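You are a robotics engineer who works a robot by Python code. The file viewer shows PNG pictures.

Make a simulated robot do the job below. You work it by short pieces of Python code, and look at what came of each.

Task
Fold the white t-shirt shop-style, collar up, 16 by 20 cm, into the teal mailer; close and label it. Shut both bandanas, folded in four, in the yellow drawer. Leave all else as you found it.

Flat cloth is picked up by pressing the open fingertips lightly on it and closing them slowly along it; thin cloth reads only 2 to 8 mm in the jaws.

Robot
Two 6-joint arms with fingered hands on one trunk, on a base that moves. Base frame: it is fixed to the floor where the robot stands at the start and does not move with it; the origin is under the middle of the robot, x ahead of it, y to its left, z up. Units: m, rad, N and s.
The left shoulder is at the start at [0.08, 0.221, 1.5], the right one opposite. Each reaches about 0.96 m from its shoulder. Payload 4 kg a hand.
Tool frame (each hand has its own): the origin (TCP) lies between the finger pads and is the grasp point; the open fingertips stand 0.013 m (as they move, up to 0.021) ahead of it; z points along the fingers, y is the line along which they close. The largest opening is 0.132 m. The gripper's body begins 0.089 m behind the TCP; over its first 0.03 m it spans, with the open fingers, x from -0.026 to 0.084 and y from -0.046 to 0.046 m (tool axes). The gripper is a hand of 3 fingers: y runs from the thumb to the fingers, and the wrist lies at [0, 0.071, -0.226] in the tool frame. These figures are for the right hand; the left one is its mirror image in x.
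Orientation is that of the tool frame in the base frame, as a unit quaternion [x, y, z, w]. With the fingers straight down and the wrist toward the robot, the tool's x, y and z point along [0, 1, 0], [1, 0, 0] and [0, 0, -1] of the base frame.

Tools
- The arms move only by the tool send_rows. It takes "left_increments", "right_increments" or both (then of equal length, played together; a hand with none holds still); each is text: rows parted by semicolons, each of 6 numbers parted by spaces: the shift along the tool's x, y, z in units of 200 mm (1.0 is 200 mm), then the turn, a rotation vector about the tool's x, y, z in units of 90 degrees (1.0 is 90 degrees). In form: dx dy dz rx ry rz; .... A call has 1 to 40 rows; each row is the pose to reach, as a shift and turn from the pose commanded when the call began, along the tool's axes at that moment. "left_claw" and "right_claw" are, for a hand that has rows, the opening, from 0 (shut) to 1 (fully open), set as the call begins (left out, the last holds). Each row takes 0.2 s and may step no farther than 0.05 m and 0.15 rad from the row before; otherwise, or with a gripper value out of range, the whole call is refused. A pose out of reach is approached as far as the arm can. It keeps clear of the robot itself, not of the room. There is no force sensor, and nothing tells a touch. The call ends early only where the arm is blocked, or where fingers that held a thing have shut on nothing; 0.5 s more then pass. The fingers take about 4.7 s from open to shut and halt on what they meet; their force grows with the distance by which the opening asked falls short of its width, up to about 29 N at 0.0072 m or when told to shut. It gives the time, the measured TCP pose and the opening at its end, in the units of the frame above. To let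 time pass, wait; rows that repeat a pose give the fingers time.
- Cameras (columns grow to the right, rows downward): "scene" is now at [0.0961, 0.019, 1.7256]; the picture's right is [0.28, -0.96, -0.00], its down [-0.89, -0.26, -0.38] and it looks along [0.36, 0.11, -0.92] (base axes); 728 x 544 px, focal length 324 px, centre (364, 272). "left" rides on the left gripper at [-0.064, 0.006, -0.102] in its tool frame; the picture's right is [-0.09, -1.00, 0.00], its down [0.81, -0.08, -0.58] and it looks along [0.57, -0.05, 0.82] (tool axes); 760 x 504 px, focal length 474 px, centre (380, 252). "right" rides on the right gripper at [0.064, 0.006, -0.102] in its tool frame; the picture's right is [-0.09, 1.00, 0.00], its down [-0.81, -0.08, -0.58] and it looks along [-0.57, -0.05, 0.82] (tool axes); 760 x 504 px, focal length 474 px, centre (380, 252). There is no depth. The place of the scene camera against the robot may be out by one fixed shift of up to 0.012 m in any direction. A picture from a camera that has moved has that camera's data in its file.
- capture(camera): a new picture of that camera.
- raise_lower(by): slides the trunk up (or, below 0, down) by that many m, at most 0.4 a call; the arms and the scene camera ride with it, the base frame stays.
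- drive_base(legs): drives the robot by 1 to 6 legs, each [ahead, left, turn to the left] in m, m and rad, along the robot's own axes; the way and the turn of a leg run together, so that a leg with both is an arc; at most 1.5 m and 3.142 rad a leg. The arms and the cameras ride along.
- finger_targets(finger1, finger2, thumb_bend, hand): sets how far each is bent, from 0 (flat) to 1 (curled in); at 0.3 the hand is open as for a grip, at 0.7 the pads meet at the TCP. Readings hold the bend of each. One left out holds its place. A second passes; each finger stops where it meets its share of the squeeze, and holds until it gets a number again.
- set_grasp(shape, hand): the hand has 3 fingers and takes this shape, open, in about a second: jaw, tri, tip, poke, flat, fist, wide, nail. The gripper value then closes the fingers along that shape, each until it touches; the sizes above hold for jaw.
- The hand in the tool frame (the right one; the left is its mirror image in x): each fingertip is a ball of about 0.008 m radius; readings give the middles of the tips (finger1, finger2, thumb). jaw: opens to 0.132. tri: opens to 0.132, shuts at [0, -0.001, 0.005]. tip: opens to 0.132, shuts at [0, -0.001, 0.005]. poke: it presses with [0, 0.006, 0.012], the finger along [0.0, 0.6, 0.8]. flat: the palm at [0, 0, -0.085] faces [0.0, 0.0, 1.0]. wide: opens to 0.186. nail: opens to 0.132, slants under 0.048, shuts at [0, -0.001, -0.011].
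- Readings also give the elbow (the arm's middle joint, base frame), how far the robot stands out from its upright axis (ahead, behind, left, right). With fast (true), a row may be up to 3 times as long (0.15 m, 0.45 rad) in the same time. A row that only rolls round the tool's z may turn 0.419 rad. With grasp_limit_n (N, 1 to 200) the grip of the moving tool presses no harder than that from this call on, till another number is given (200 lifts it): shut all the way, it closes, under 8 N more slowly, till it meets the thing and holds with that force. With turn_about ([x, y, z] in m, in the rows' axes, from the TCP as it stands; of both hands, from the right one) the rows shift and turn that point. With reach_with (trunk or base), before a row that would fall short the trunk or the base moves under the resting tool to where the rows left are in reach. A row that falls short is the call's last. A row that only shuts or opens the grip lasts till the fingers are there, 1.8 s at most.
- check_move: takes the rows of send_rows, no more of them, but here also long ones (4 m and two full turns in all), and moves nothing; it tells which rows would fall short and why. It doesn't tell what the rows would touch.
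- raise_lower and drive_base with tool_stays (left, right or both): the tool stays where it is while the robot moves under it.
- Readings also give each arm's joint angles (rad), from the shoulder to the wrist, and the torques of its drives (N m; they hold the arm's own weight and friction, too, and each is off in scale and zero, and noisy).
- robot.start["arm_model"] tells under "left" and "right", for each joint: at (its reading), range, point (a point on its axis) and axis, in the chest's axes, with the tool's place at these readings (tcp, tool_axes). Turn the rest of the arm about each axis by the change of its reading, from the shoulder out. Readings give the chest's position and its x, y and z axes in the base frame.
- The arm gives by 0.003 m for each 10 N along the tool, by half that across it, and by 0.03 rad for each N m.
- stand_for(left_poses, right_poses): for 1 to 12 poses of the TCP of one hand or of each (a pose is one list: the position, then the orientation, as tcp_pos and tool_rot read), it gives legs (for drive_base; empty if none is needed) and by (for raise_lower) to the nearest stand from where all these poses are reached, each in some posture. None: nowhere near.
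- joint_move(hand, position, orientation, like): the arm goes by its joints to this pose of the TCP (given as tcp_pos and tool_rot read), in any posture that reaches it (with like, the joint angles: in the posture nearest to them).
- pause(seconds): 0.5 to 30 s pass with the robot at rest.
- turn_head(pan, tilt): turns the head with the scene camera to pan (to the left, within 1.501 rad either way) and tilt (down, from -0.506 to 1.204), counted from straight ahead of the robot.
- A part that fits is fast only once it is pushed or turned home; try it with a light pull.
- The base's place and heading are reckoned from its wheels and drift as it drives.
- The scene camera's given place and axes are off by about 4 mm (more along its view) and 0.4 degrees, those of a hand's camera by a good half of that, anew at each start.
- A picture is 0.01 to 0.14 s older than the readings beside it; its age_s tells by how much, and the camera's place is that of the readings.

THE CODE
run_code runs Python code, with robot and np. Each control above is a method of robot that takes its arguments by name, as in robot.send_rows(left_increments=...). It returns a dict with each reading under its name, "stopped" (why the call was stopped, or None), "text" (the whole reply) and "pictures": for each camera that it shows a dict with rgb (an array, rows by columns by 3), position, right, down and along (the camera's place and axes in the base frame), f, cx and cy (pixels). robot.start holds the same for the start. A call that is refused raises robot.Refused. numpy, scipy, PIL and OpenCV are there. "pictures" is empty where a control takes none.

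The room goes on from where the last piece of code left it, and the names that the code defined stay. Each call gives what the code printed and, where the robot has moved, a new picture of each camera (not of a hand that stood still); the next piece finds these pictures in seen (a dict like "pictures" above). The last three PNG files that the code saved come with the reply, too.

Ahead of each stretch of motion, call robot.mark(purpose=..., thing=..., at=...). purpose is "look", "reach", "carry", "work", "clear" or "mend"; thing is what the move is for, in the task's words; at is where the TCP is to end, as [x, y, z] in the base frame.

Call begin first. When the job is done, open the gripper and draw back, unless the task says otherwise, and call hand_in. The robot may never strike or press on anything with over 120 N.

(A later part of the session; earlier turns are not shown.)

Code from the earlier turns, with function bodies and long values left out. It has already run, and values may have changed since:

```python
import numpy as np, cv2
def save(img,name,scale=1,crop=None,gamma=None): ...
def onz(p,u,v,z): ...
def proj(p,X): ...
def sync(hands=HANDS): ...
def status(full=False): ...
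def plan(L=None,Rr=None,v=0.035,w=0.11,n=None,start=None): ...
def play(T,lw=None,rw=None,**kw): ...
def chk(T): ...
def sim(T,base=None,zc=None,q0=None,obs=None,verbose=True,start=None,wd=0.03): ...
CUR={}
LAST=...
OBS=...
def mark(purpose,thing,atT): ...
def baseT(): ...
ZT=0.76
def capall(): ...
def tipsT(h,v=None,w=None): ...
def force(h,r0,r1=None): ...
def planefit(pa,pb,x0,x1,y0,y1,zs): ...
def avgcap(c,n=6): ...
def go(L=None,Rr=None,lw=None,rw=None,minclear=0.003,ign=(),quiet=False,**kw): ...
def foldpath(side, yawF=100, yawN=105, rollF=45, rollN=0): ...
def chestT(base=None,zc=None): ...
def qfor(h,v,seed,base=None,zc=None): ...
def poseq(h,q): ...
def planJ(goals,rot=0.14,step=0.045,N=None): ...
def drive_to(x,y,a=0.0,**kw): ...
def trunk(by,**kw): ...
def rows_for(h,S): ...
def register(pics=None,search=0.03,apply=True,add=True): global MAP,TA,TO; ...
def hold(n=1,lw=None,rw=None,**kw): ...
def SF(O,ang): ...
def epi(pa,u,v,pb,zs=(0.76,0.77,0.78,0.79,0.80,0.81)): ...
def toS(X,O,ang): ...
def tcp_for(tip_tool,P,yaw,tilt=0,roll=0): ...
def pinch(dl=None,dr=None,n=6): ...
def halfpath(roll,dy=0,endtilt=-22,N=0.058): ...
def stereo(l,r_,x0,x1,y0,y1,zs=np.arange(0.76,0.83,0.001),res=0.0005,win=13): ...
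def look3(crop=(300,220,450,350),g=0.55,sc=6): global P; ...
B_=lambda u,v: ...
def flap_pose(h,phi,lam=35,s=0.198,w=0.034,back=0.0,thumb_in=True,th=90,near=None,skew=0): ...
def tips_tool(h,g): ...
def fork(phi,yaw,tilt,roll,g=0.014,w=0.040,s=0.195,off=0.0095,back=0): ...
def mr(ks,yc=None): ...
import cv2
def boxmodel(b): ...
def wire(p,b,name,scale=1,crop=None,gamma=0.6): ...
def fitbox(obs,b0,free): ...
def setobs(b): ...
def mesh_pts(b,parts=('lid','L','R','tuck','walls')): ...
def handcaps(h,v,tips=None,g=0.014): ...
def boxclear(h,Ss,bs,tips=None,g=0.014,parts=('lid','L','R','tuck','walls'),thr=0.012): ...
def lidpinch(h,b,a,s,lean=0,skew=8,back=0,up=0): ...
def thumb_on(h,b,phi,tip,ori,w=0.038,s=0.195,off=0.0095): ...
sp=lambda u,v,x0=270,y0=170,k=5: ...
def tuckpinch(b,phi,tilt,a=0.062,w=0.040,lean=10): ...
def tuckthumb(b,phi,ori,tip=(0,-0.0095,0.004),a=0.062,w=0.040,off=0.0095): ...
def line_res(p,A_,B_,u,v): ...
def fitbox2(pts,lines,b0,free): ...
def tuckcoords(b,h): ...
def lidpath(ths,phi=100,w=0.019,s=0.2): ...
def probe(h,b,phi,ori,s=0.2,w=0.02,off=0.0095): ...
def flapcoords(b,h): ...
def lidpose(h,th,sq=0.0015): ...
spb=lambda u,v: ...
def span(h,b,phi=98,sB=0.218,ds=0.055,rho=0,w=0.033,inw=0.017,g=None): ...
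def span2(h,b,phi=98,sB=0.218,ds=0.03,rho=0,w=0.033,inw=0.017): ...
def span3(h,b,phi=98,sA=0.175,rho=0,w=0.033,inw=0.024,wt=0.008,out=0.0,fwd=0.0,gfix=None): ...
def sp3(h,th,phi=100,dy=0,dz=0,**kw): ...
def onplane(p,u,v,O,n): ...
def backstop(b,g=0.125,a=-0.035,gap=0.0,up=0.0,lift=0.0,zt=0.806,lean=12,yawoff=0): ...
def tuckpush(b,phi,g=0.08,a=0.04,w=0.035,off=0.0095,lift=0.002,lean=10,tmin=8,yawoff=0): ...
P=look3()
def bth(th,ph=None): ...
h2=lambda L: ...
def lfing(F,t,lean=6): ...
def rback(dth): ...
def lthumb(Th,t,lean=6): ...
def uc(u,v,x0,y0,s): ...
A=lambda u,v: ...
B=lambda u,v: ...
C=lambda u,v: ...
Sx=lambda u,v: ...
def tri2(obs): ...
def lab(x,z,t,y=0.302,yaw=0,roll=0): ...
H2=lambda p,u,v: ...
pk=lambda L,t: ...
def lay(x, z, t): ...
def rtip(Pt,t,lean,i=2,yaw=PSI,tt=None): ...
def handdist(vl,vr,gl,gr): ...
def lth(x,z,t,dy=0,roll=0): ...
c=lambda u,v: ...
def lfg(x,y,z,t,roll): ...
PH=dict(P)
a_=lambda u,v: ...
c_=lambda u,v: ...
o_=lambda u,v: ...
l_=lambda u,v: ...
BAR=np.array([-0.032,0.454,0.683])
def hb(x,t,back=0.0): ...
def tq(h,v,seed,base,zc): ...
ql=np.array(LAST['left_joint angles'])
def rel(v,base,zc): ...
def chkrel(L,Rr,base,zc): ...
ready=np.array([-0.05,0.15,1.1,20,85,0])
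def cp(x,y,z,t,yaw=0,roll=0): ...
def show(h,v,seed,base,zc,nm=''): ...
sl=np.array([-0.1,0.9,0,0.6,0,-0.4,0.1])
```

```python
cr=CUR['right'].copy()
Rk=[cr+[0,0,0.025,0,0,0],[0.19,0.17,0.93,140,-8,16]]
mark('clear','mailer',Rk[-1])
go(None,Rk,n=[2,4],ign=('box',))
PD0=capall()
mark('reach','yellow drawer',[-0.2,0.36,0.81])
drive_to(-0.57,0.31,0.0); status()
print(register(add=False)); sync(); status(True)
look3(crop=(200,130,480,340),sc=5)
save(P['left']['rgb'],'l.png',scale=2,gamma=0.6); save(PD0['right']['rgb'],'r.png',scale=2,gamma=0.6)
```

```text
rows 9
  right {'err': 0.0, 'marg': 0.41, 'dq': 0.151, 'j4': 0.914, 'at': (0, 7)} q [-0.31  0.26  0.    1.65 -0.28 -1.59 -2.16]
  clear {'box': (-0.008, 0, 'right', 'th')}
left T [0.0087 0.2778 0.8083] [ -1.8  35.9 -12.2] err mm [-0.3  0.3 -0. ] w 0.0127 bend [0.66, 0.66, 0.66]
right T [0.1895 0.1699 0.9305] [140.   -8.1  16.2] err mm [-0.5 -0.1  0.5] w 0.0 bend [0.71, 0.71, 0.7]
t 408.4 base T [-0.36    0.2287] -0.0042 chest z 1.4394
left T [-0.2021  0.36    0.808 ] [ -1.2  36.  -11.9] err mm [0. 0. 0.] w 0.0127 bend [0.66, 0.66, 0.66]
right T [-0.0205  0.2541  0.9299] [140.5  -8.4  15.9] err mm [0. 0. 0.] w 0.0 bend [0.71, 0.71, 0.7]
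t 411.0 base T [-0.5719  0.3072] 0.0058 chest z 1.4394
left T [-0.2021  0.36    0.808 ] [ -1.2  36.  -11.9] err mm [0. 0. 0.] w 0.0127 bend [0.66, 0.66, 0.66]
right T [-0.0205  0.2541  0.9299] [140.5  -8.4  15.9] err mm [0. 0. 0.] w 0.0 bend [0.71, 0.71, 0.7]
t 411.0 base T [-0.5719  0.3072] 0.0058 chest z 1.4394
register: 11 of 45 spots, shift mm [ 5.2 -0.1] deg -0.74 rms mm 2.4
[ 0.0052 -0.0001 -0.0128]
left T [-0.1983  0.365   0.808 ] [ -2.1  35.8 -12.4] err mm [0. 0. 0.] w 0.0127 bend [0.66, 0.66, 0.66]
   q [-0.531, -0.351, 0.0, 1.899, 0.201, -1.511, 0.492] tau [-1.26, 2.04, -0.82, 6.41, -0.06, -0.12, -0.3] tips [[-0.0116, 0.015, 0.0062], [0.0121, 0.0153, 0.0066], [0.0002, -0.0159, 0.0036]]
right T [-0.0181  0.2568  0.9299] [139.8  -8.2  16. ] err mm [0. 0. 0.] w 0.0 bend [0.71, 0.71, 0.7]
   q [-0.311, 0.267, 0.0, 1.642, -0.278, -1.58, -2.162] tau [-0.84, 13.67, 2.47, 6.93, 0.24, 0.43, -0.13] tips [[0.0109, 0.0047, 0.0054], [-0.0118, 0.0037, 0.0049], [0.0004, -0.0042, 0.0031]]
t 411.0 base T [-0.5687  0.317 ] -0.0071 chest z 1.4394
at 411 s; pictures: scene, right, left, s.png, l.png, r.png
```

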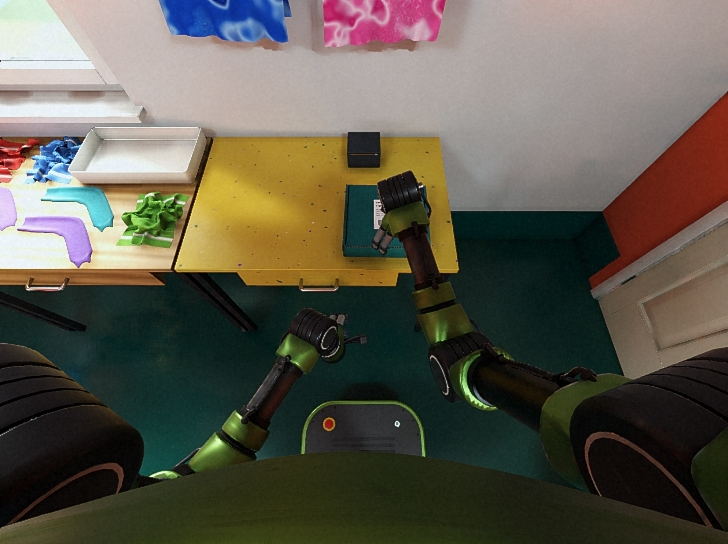

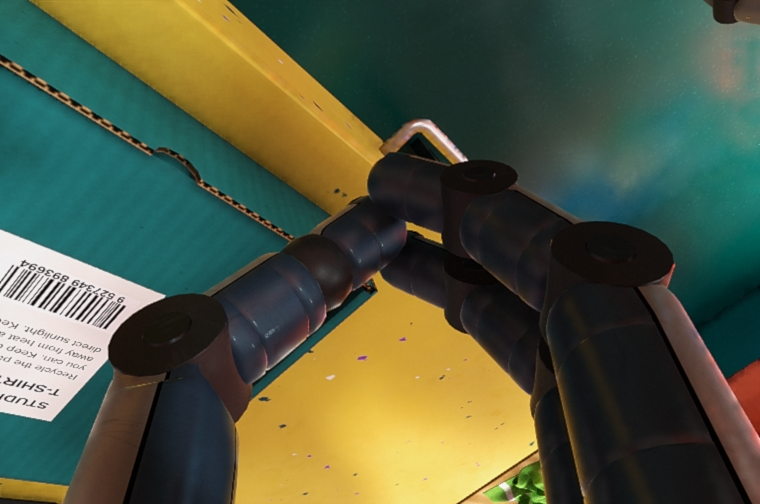

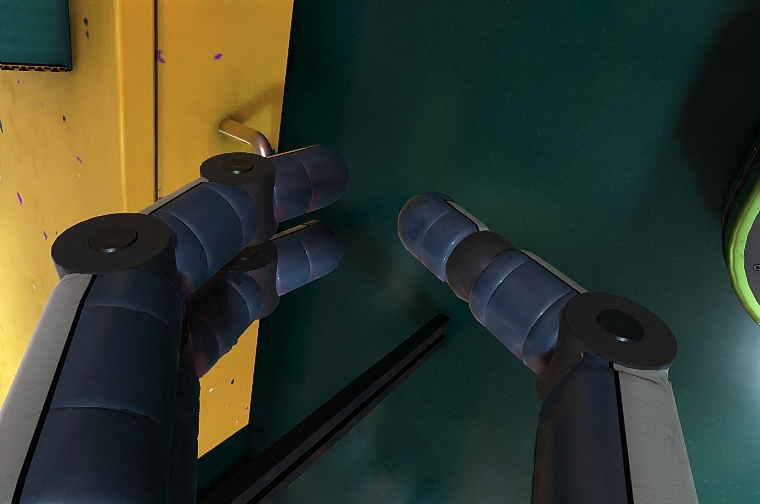

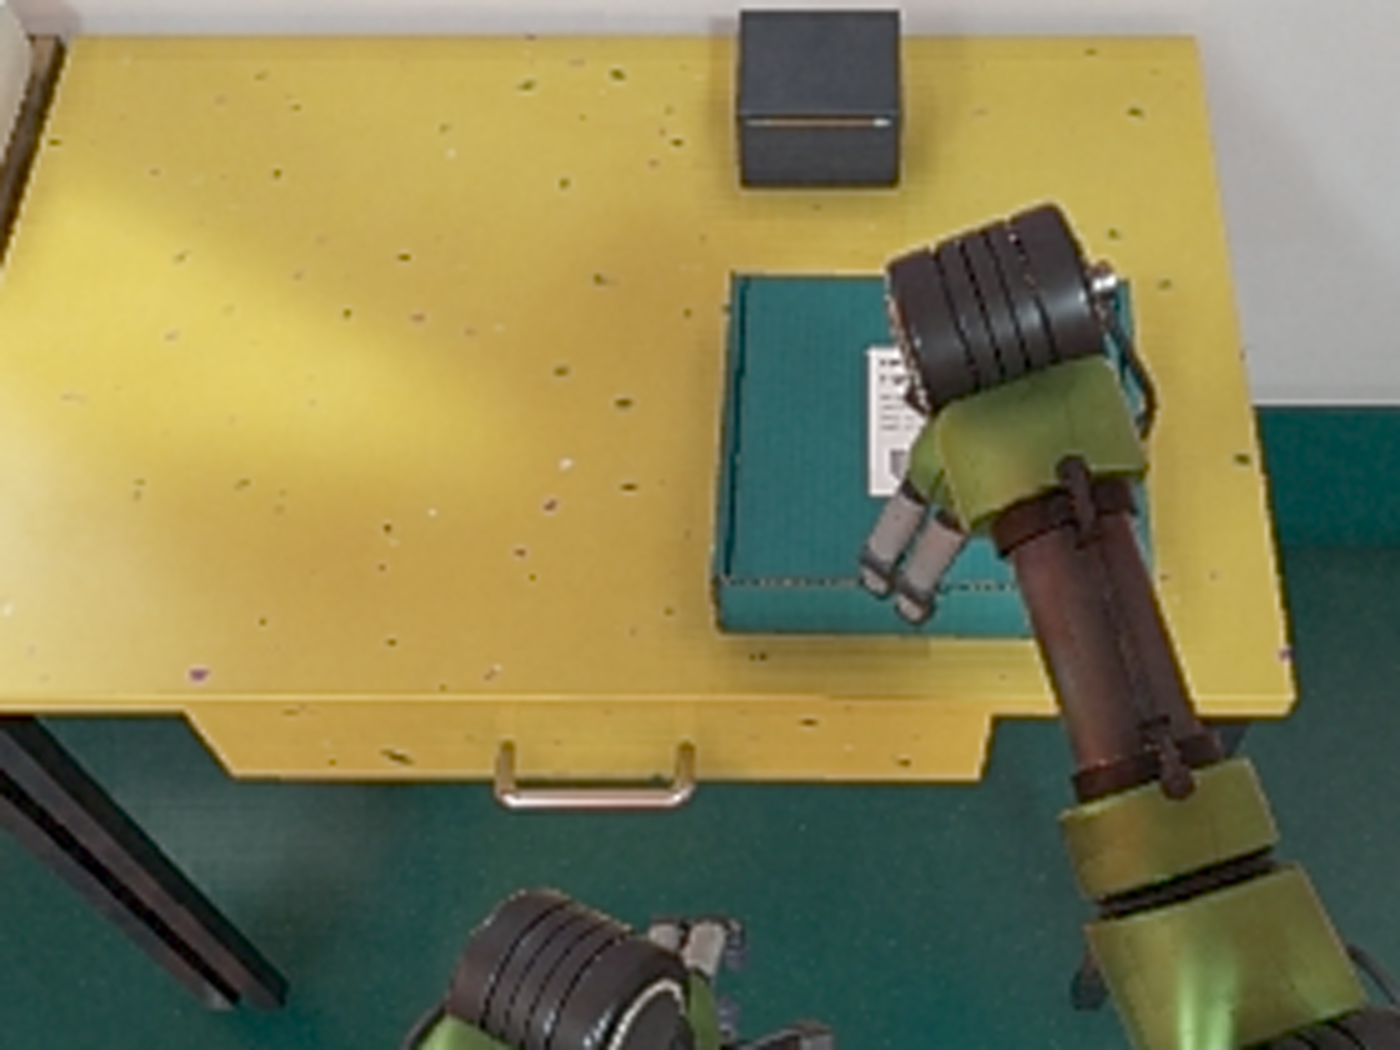

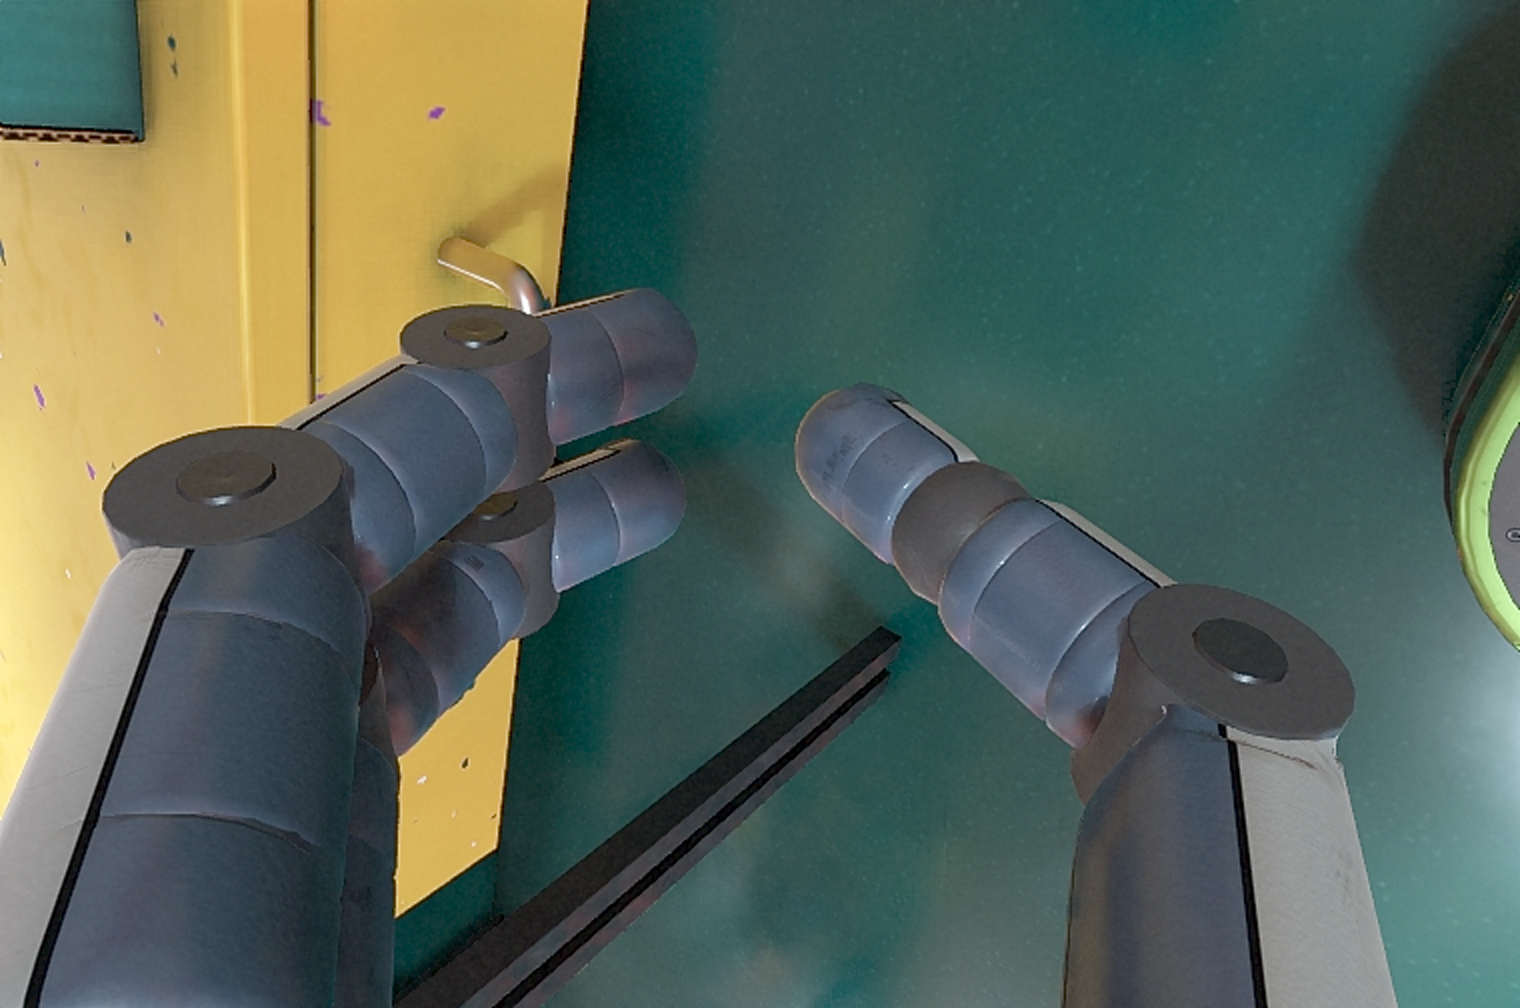

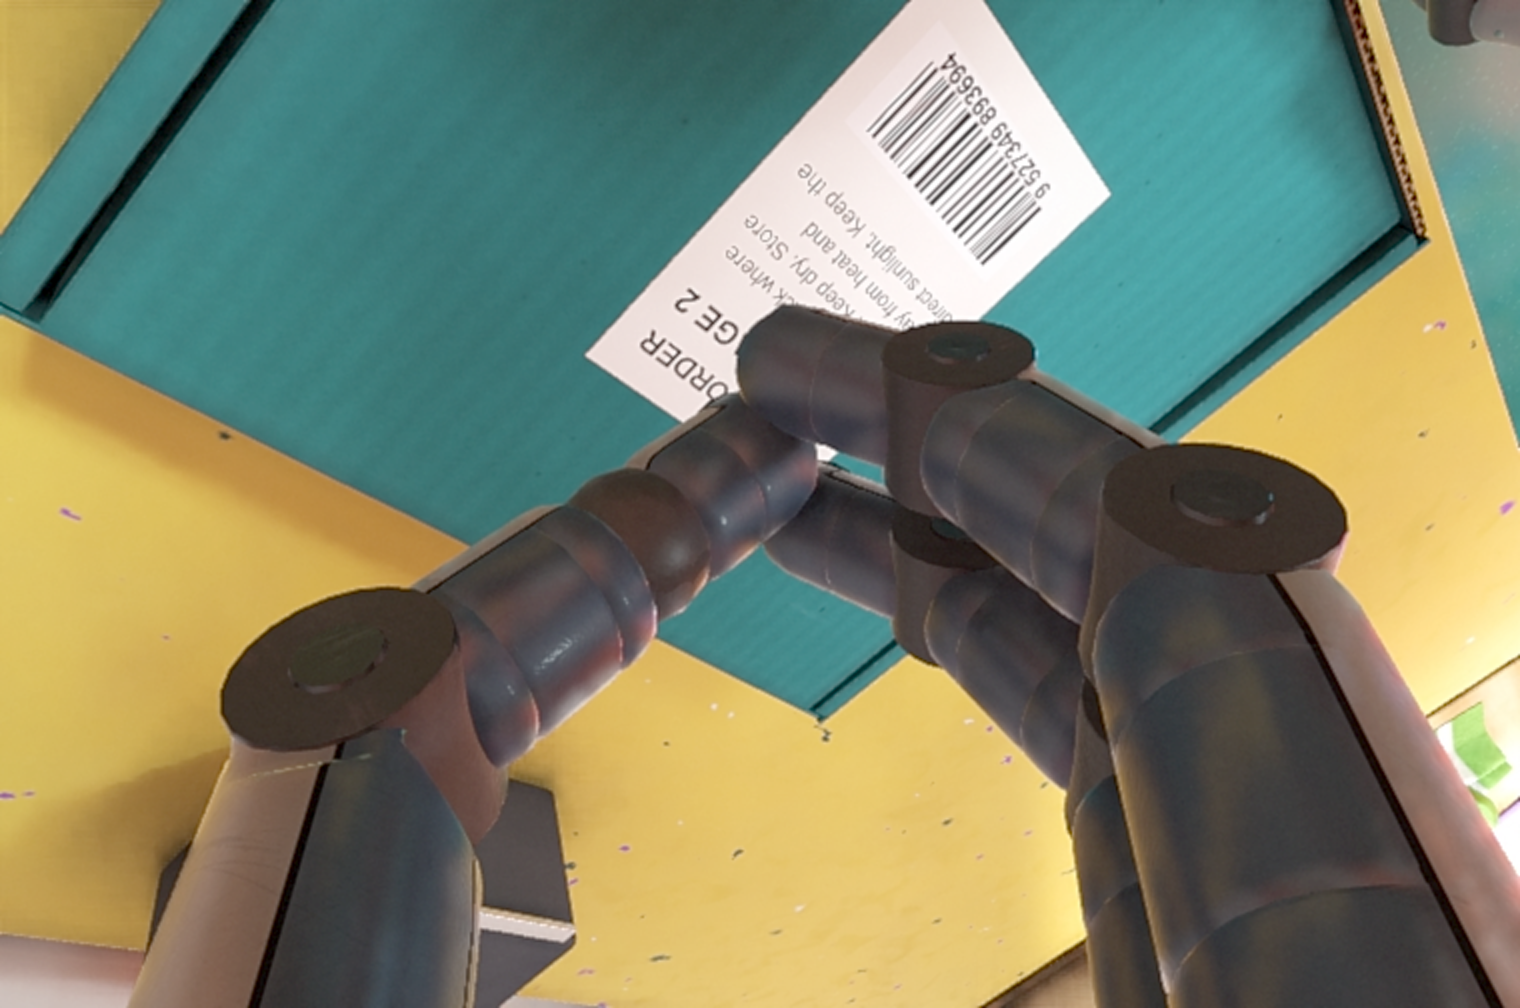

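```python
S=P['scene']; c=lambda u,v:(S,*uc(u,v,200,130,5))
for nm,uv,z in (('table FR',(1295,694),ZT),('table back R',(1197,38),ZT),('table back L',(72,37),ZT),('disp FR',(898,12),0.8326),('disp FL',(741,12),0.8326),('purple',(199,675),ZT)): print(nm,onz(*c(*uv),z).round(4))
print('purple before',onz(*a_(98,28),ZT).round(4),onz(*o_(665,699),ZT).round(4))
pl,pr=P['left'],P['right']
print('postR',tri2([c(686,747),H2(pl,450,251),(pr,386,147)]))
print('barR',tri2([c(686,798),H2(pl,527,284),(pr,420,121)]))
print('postR old',tri2([H2(pl,450,251),H2(PH['left'],925,733)]))
print(onz(*c(505,798),0.684),onz(*c(686,798),0.684))
```

```text
table FR [0.0033 0.0078 0.76  ]
table back R [ 0.5928 -0.0004  0.76  ]
table back L [0.606  0.8954 0.76  ]
disp FR [0.5383 0.2428 0.8326]
disp FL [0.5399 0.359  0.8326]
purple [0.0264 0.7018 0.76  ]
purple before [0.0228 0.6988 0.76  ] [0.0216 0.6994 0.76  ]
postR (array([0.0037, 0.394 , 0.6867]), [[1.1, 0.8], [1.3, -0.6], [0.6, 2.7]])
barR (array([-0.0313,  0.3969,  0.6862]), [[-0.1, 0.3], [-1.1, 1.0], [-0.7, -0.9]])
postR old (array([0.0065, 0.3942, 0.684 ]), [[1.7, -1.6], [-2.0, 2.0]])
[-0.0277  0.5168  0.684 ] [-0.0294  0.397   0.684 ]
at 411 s; pictures: none, as the robot has not moved
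```

```python
BAR=np.array([-0.030,0.456,0.685])
pre=hb(BAR[0],42,back=0.032)
Lk=[[-0.11,0.44,0.755,-1,40,-3],pre]
mark('reach','yellow drawer',pre)
go(Lk,None,lw=0.028,grasp_limit_n=200)
look3(crop=(200,130,480,340),sc=5)
pl=P['left']; im=(255*(pl['rgb']/255.)**0.6).astype(np.uint8); im=cv2.resize(im,None,fx=2,fy=2,interpolation=cv2.INTER_CUBIC)
for y in np.linspace(0.40,0.515,24):
    u,v=proj(pl,np.array([BAR[0],y,BAR[2]]))[:2]; cv2.circle(im,(int(2*u+1),int(2*v+1)),2,(255,0,0),-1)
save(im,'l.png'); print(tipsT('left').round(4))
```

```text
rows 8
  left {'err': 0.0, 'marg': 0.492, 'dq': 0.124, 'j4': 1.278, 'at': (0, 6)} q [-0.23 -0.02  0.    1.28 -0.01 -1.23  0.24]
  clear {}
left T [-0.0505  0.4559  0.707 ] [ 0.1 41.8  0.3] err mm [-1.1 -0.1  0.4] w 0.0259 bend [0.62, 0.62, 0.62]
right T [-0.0193  0.2569  0.9304] [139.8  -8.2  16. ] err mm [-1.2  0.1  0.5] w 0.0 bend [0.71, 0.71, 0.7]
t 413.3 base T [-0.5687  0.317 ] -0.0071 chest z 1.4394
[[-0.0296  0.4437  0.7166]
 [-0.0294  0.4676  0.7172]
 [-0.0648  0.4567  0.6888]]
at 413 s; pictures: scene, left, s.png, l.png
```

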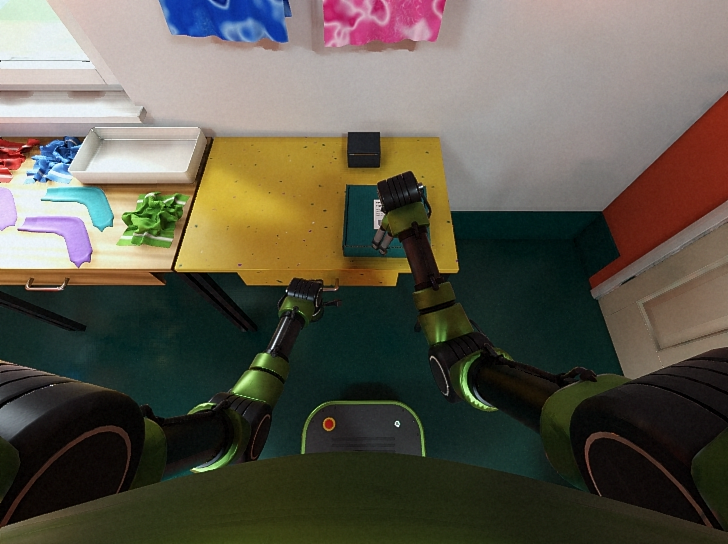

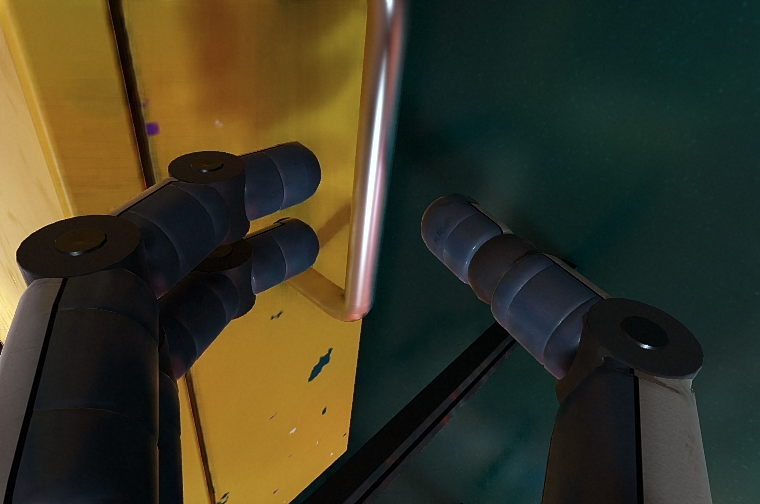

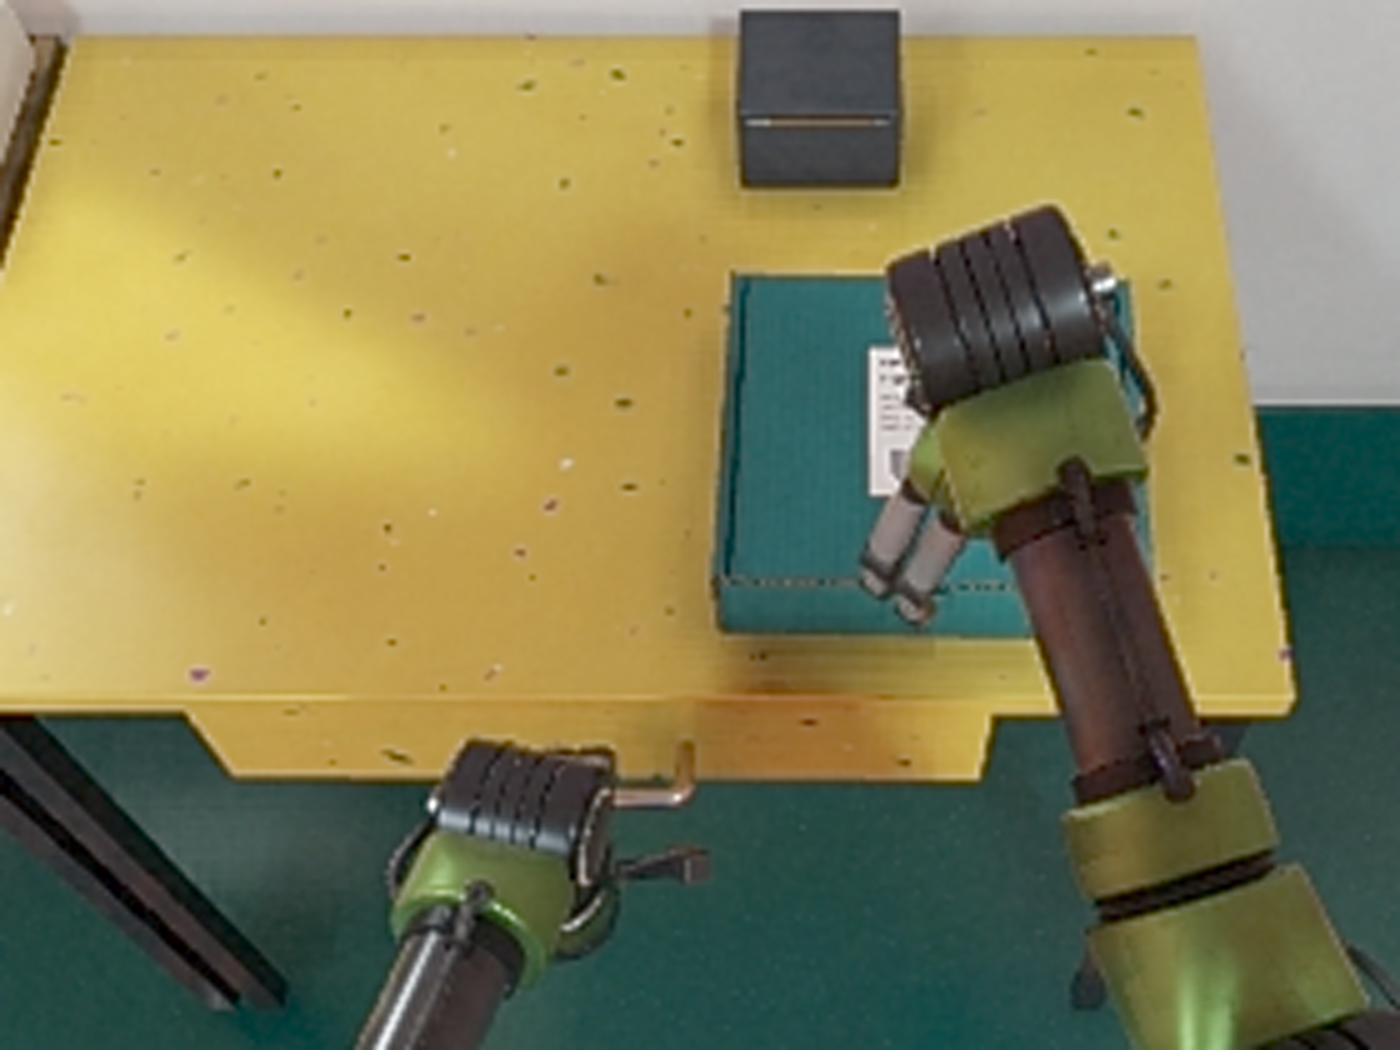

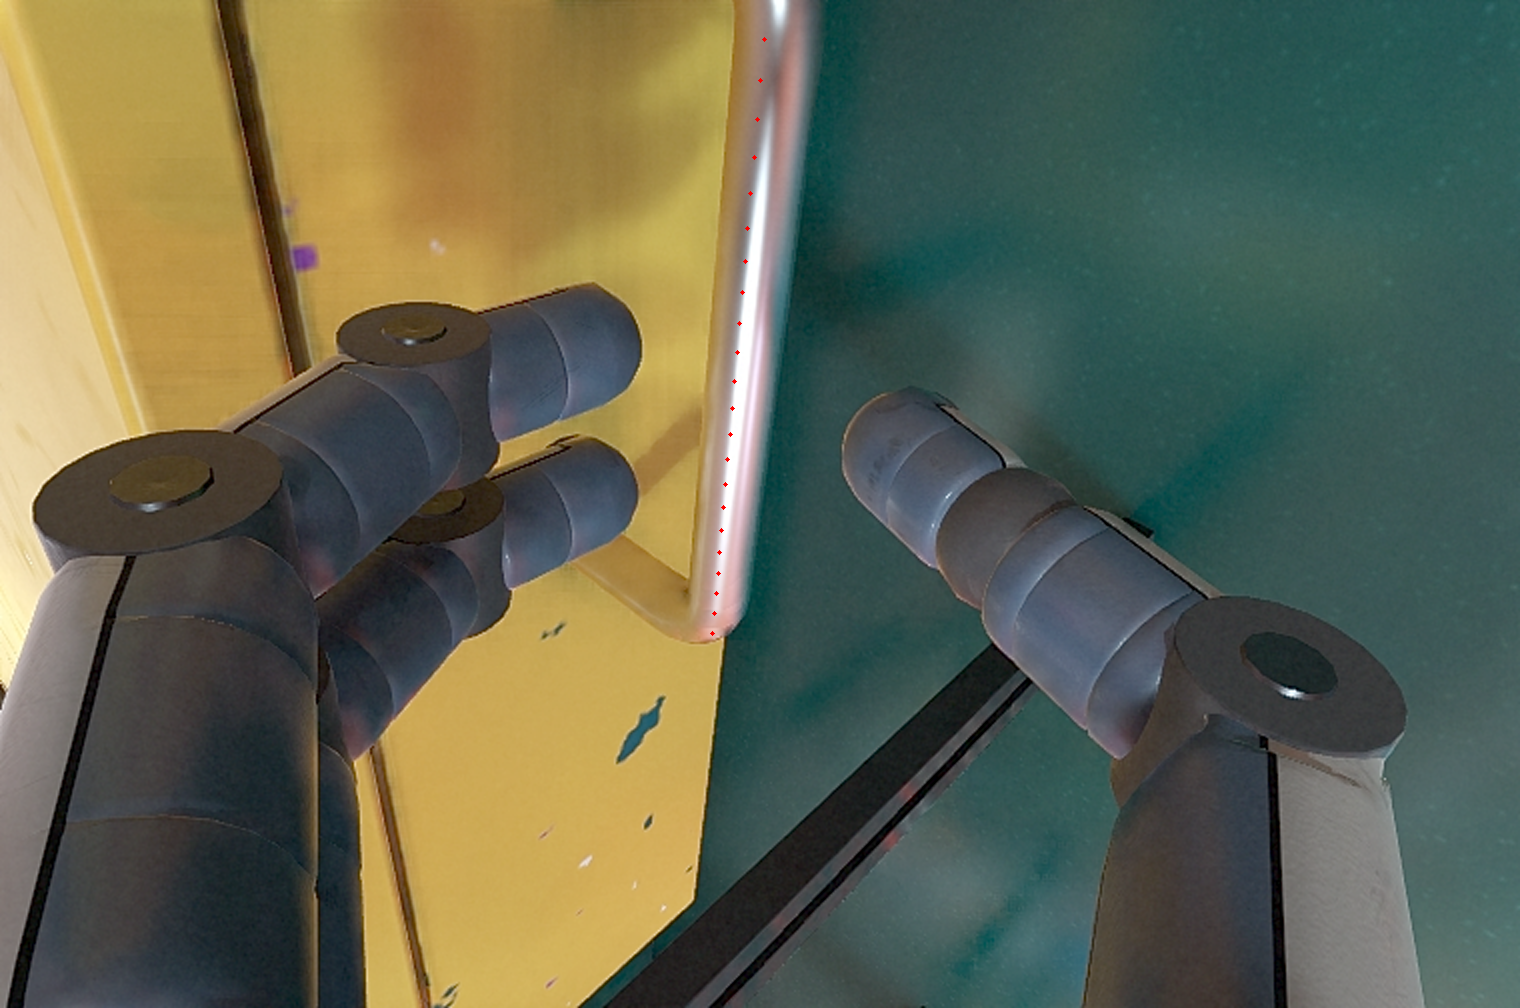

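```python
BAR=np.array([-0.031,0.456,0.684])
g=hb(BAR[0],42,back=-0.002)
mark('reach','yellow drawer',g)
go([g],None,n=[3],quiet=True)
ra=LAST
hold(3,lw=0.0,grasp_limit_n=22); status(True); print(force('left',ra))
g2=hb(BAR[0]-0.13,40,back=-0.002)
T=plan([hb(BAR[0]-0.012,42,back=-0.002),g2],None,n=[2,6]); sim(T)
mark('work','pull the yellow drawer open',g2)
play(T); status(True)
look3(crop=(200,130,480,400),sc=4)
save(P['right']['rgb'],'r.png',scale=2,gamma=0.6)
```

```text
left T [-0.0282  0.4563  0.6809] [-0.  42.   0.1] err mm [-0.5  0.3  0.6] w 0.0259 bend [0.62, 0.62, 0.62]
right T [-0.0191  0.2569  0.9305] [139.8  -8.2  16. ] err mm [-1.   0.2  0.6] w 0.0 bend [0.71, 0.71, 0.7]
t 414.4 base T [-0.5686  0.317 ] -0.0071 chest z 1.4394
left T [-0.0256  0.4566  0.6769] [ 0.1 41.6  0.1] err mm [ 2.   0.6 -3.4] w 0.0014 bend [0.71, 0.71, 0.74]
right T [-0.0176  0.257   0.9298] [139.8  -8.2  16. ] err mm [ 0.5  0.2 -0.1] w 0.0 bend [0.71, 0.71, 0.7]
t 416.0 base T [-0.5685  0.317 ] -0.0071 chest z 1.4392
left T [-0.0256  0.4566  0.6769] [ 0.1 41.6  0.1] err mm [ 2.   0.6 -3.4] w 0.0014 bend [0.71, 0.71, 0.74]
   q [-0.215, 0.098, 0.0, 1.049, -0.01, -1.114, 0.227] tau [0.07, 11.67, -1.1, 7.01, -0.27, -0.35, -0.19] tips [[-0.0121, 0.0046, 0.0041], [0.0124, 0.0062, 0.0041], [-0.0002, -0.0057, 0.0025]]
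right T [-0.0176  0.257   0.9298] [139.8  -8.2  16. ] err mm [ 0.5  0.2 -0.1] w 0.0 bend [0.71, 0.71, 0.7]
   q [-0.312, 0.264, 0.0, 1.651, -0.279, -1.583, -2.162] tau [-1.02, 13.53, 2.44, 6.75, 0.2, 0.42, -0.13] tips [[0.0109, 0.0047, 0.0054], [-0.0118, 0.0037, 0.0049], [0.0004, -0.0042, 0.0031]]
t 416.0 base T [-0.5685  0.317 ] -0.0071 chest z 1.4392
[  7.8  -2.  -13.7]
rows 8
  left {'err': 0.0, 'marg': 0.823, 'dq': 0.067, 'j4': 1.094, 'at': (7, 6)} q [-0.32 -0.24  0.    1.42  0.   -1.18  0.33]
  clear {'table': (0.067, 0, 'left', 'palm')}
left T [-0.1561  0.4582  0.6765] [ 0.1 39.8  0.4] err mm [ 1.7  2.2 -3.7] w 0.0002 bend [0.71, 0.71, 0.73]
   q [-0.319, -0.225, 0.0, 1.393, -0.005, -1.169, 0.332] tau [-2.68, 4.44, -1.95, 8.12, 0.73, -0.32, -0.59] tips [[-0.0121, 0.0046, 0.0041], [0.0112, 0.0051, 0.0043], [0.0004, -0.005, 0.0018]]
right T [-0.0185  0.2578  0.93  ] [139.8  -8.2  16. ] err mm [-0.4  1.   0.1] w 0.0 bend [0.71, 0.71, 0.7]
   q [-0.312, 0.265, 0.0, 1.648, -0.279, -1.581, -2.162] tau [-0.81, 14.39, 2.22, 6.48, 0.23, 0.6, -0.12] tips [[0.0109, 0.0047, 0.0054], [-0.0118, 0.0037, 0.0049], [0.0004, -0.0042, 0.0031]]
t 418.1 base T [-0.5687  0.317 ] -0.0051 chest z 1.4393
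at 418 s; pictures: scene, left, s.png, r.png
```

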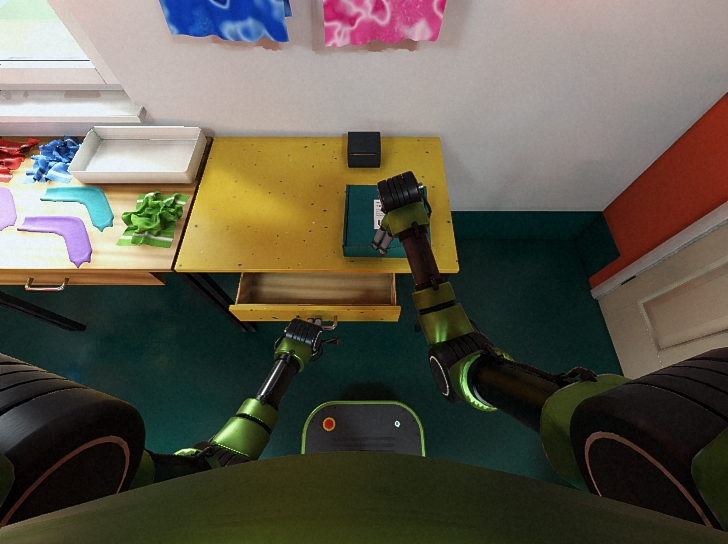

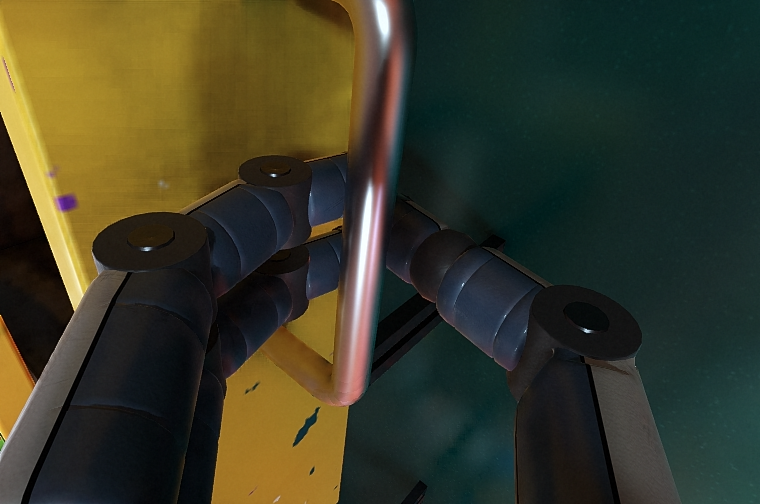

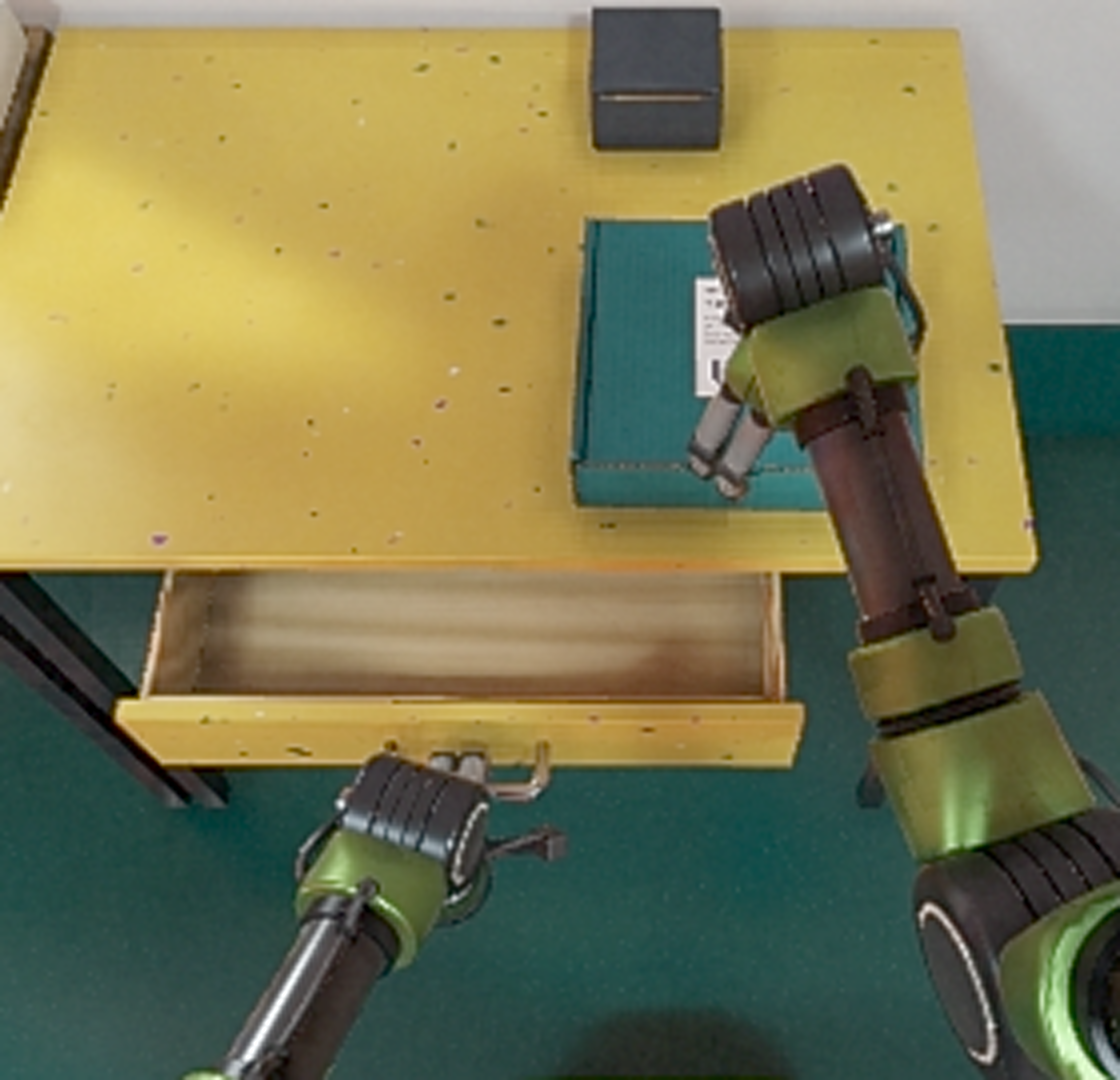

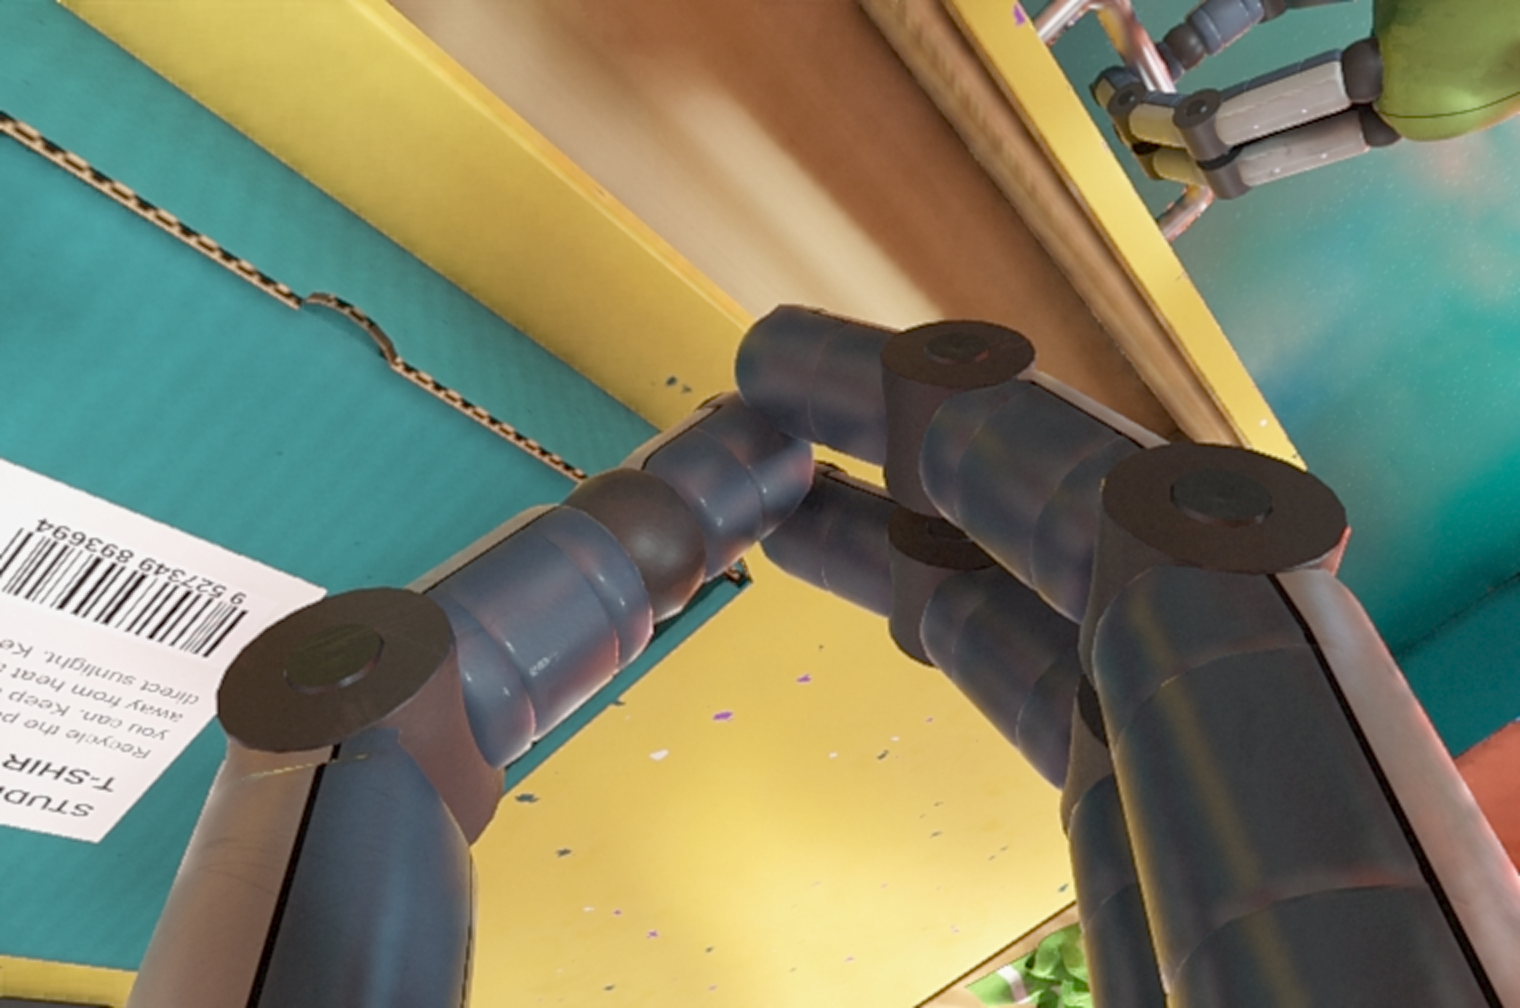

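```python
g3=hb(BAR[0]-0.21,38,back=-0.007)+[0,0.002,0,0,0,0]
T=plan([g3],None,n=[5]); sim(T)
mark('work','pull the yellow drawer open',g3)
play(T); status(True)
look3(crop=(200,220,480,420),sc=5)
```

```text
rows 5
  left {'err': 0.0, 'marg': 0.756, 'dq': 0.047, 'j4': 1.44, 'at': (4, 2)} q [-0.44 -0.4   0.    1.53  0.02 -1.17  0.43]
  clear {}
left T [-0.232   0.4588  0.6738] [-0.1 38.1 -0.2] err mm [ 2.8  0.8 -2.3] w 0.0 bend [0.72, 0.72, 0.74]
   q [-0.426, -0.382, 0.0, 1.508, 0.016, -1.152, 0.428] tau [-1.64, -1.58, -2.19, 6.18, 0.68, -0.95, -0.6] tips [[-0.0125, 0.0037, 0.0046], [0.0125, 0.0038, 0.0034], [0.0, -0.0027, 0.0012]]
right T [-0.0185  0.2574  0.9299] [139.8  -8.2  16. ] err mm [-0.4  0.6  0. ] w 0.0 bend [0.71, 0.71, 0.7]
   q [-0.311, 0.265, 0.0, 1.646, -0.279, -1.581, -2.162] tau [-0.72, 14.41, 2.53, 6.49, 0.23, 0.55, -0.11] tips [[0.0109, 0.0047, 0.0054], [-0.0118, 0.0037, 0.0049], [0.0004, -0.0042, 0.0031]]
t 419.7 base T [-0.5686  0.317 ] -0.0071 chest z 1.4394
at 420 s; pictures: scene, left, s.png
```

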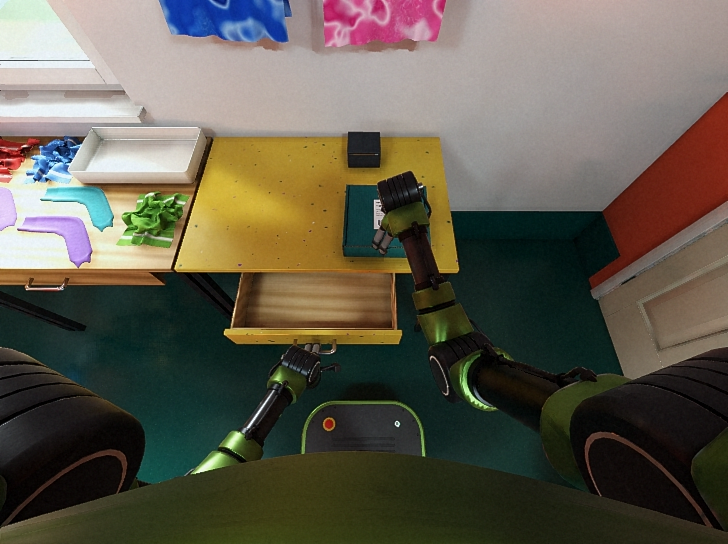

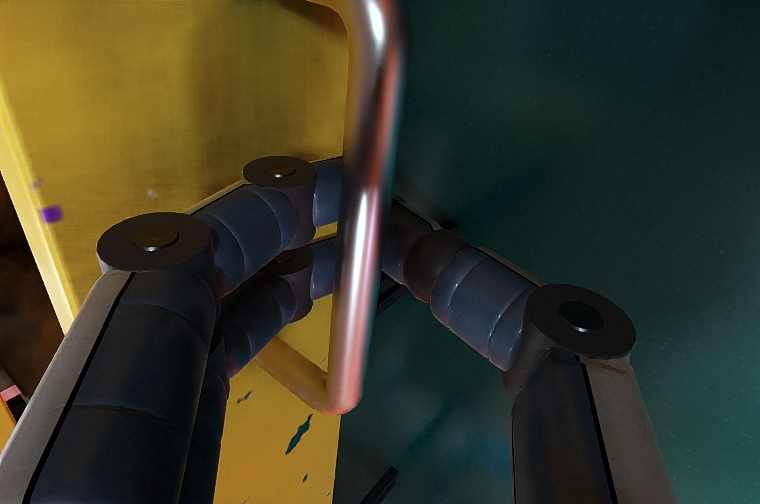

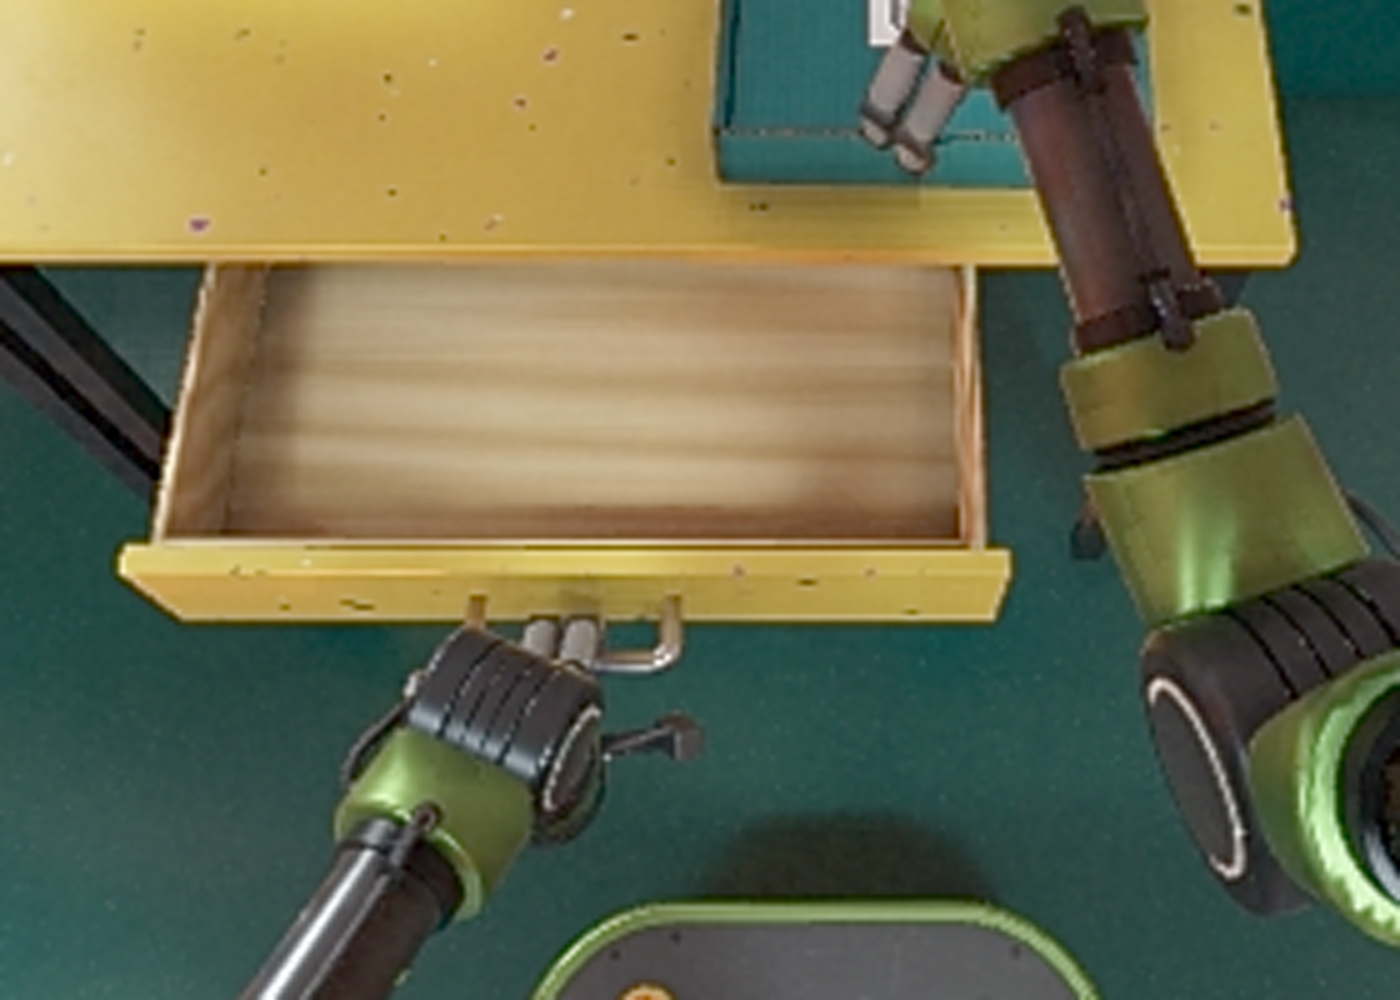

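```python
g4=hb(BAR[0]-0.245,34,back=-0.008)+[0,0.0025,0,0,0,0]; g5=hb(BAR[0]-0.282,31,back=-0.008)+[0,0.003,0,0,0,0]
T=plan([g4,g5],None,n=[3,4]); sim(T); chk(T)
mark('work','pull the yellow drawer open',g5)
play(T); status(True)
look3(crop=(200,220,480,420),sc=5)
```

```text
rows 7
  left {'err': 0.0, 'marg': 0.653, 'dq': 0.036, 'j4': 1.544, 'at': (6, 2)} q [-0.56 -0.5   0.    1.61  0.09 -1.25  0.53]
  clear {}
every row is in reach
left fingertips at the last pose, as now bent (base frame): [[-0.033, 0.257, 0.673], [-0.036, 0.281, 0.673], [-0.042, 0.268, 0.672]]
left T [-0.3053  0.4594  0.6726] [-0.  31.2 -0.1] err mm [ 2.   0.4 -2. ] w 0.0 bend [0.72, 0.72, 0.73]
   q [-0.553, -0.487, 0.0, 1.592, 0.086, -1.234, 0.527] tau [-1.9, -3.64, -1.58, 5.38, 1.09, -1.12, -0.59] tips [[-0.0125, 0.0037, 0.0046], [0.0125, 0.0038, 0.0034], [0.0002, -0.0021, 0.0022]]
right T [-0.0187  0.2575  0.93  ] [139.8  -8.2  16. ] err mm [-0.6  0.7  0.1] w 0.0 bend [0.71, 0.71, 0.7]
   q [-0.311, 0.265, 0.0, 1.644, -0.279, -1.58, -2.162] tau [-0.6, 14.6, 2.29, 6.22, 0.24, 0.54, -0.13] tips [[0.0109, 0.0047, 0.0054], [-0.0118, 0.0037, 0.0049], [0.0004, -0.0042, 0.0031]]
t 421.7 base T [-0.5686  0.317 ] -0.0071 chest z 1.4394
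at 422 s; pictures: scene, left, s.png
```

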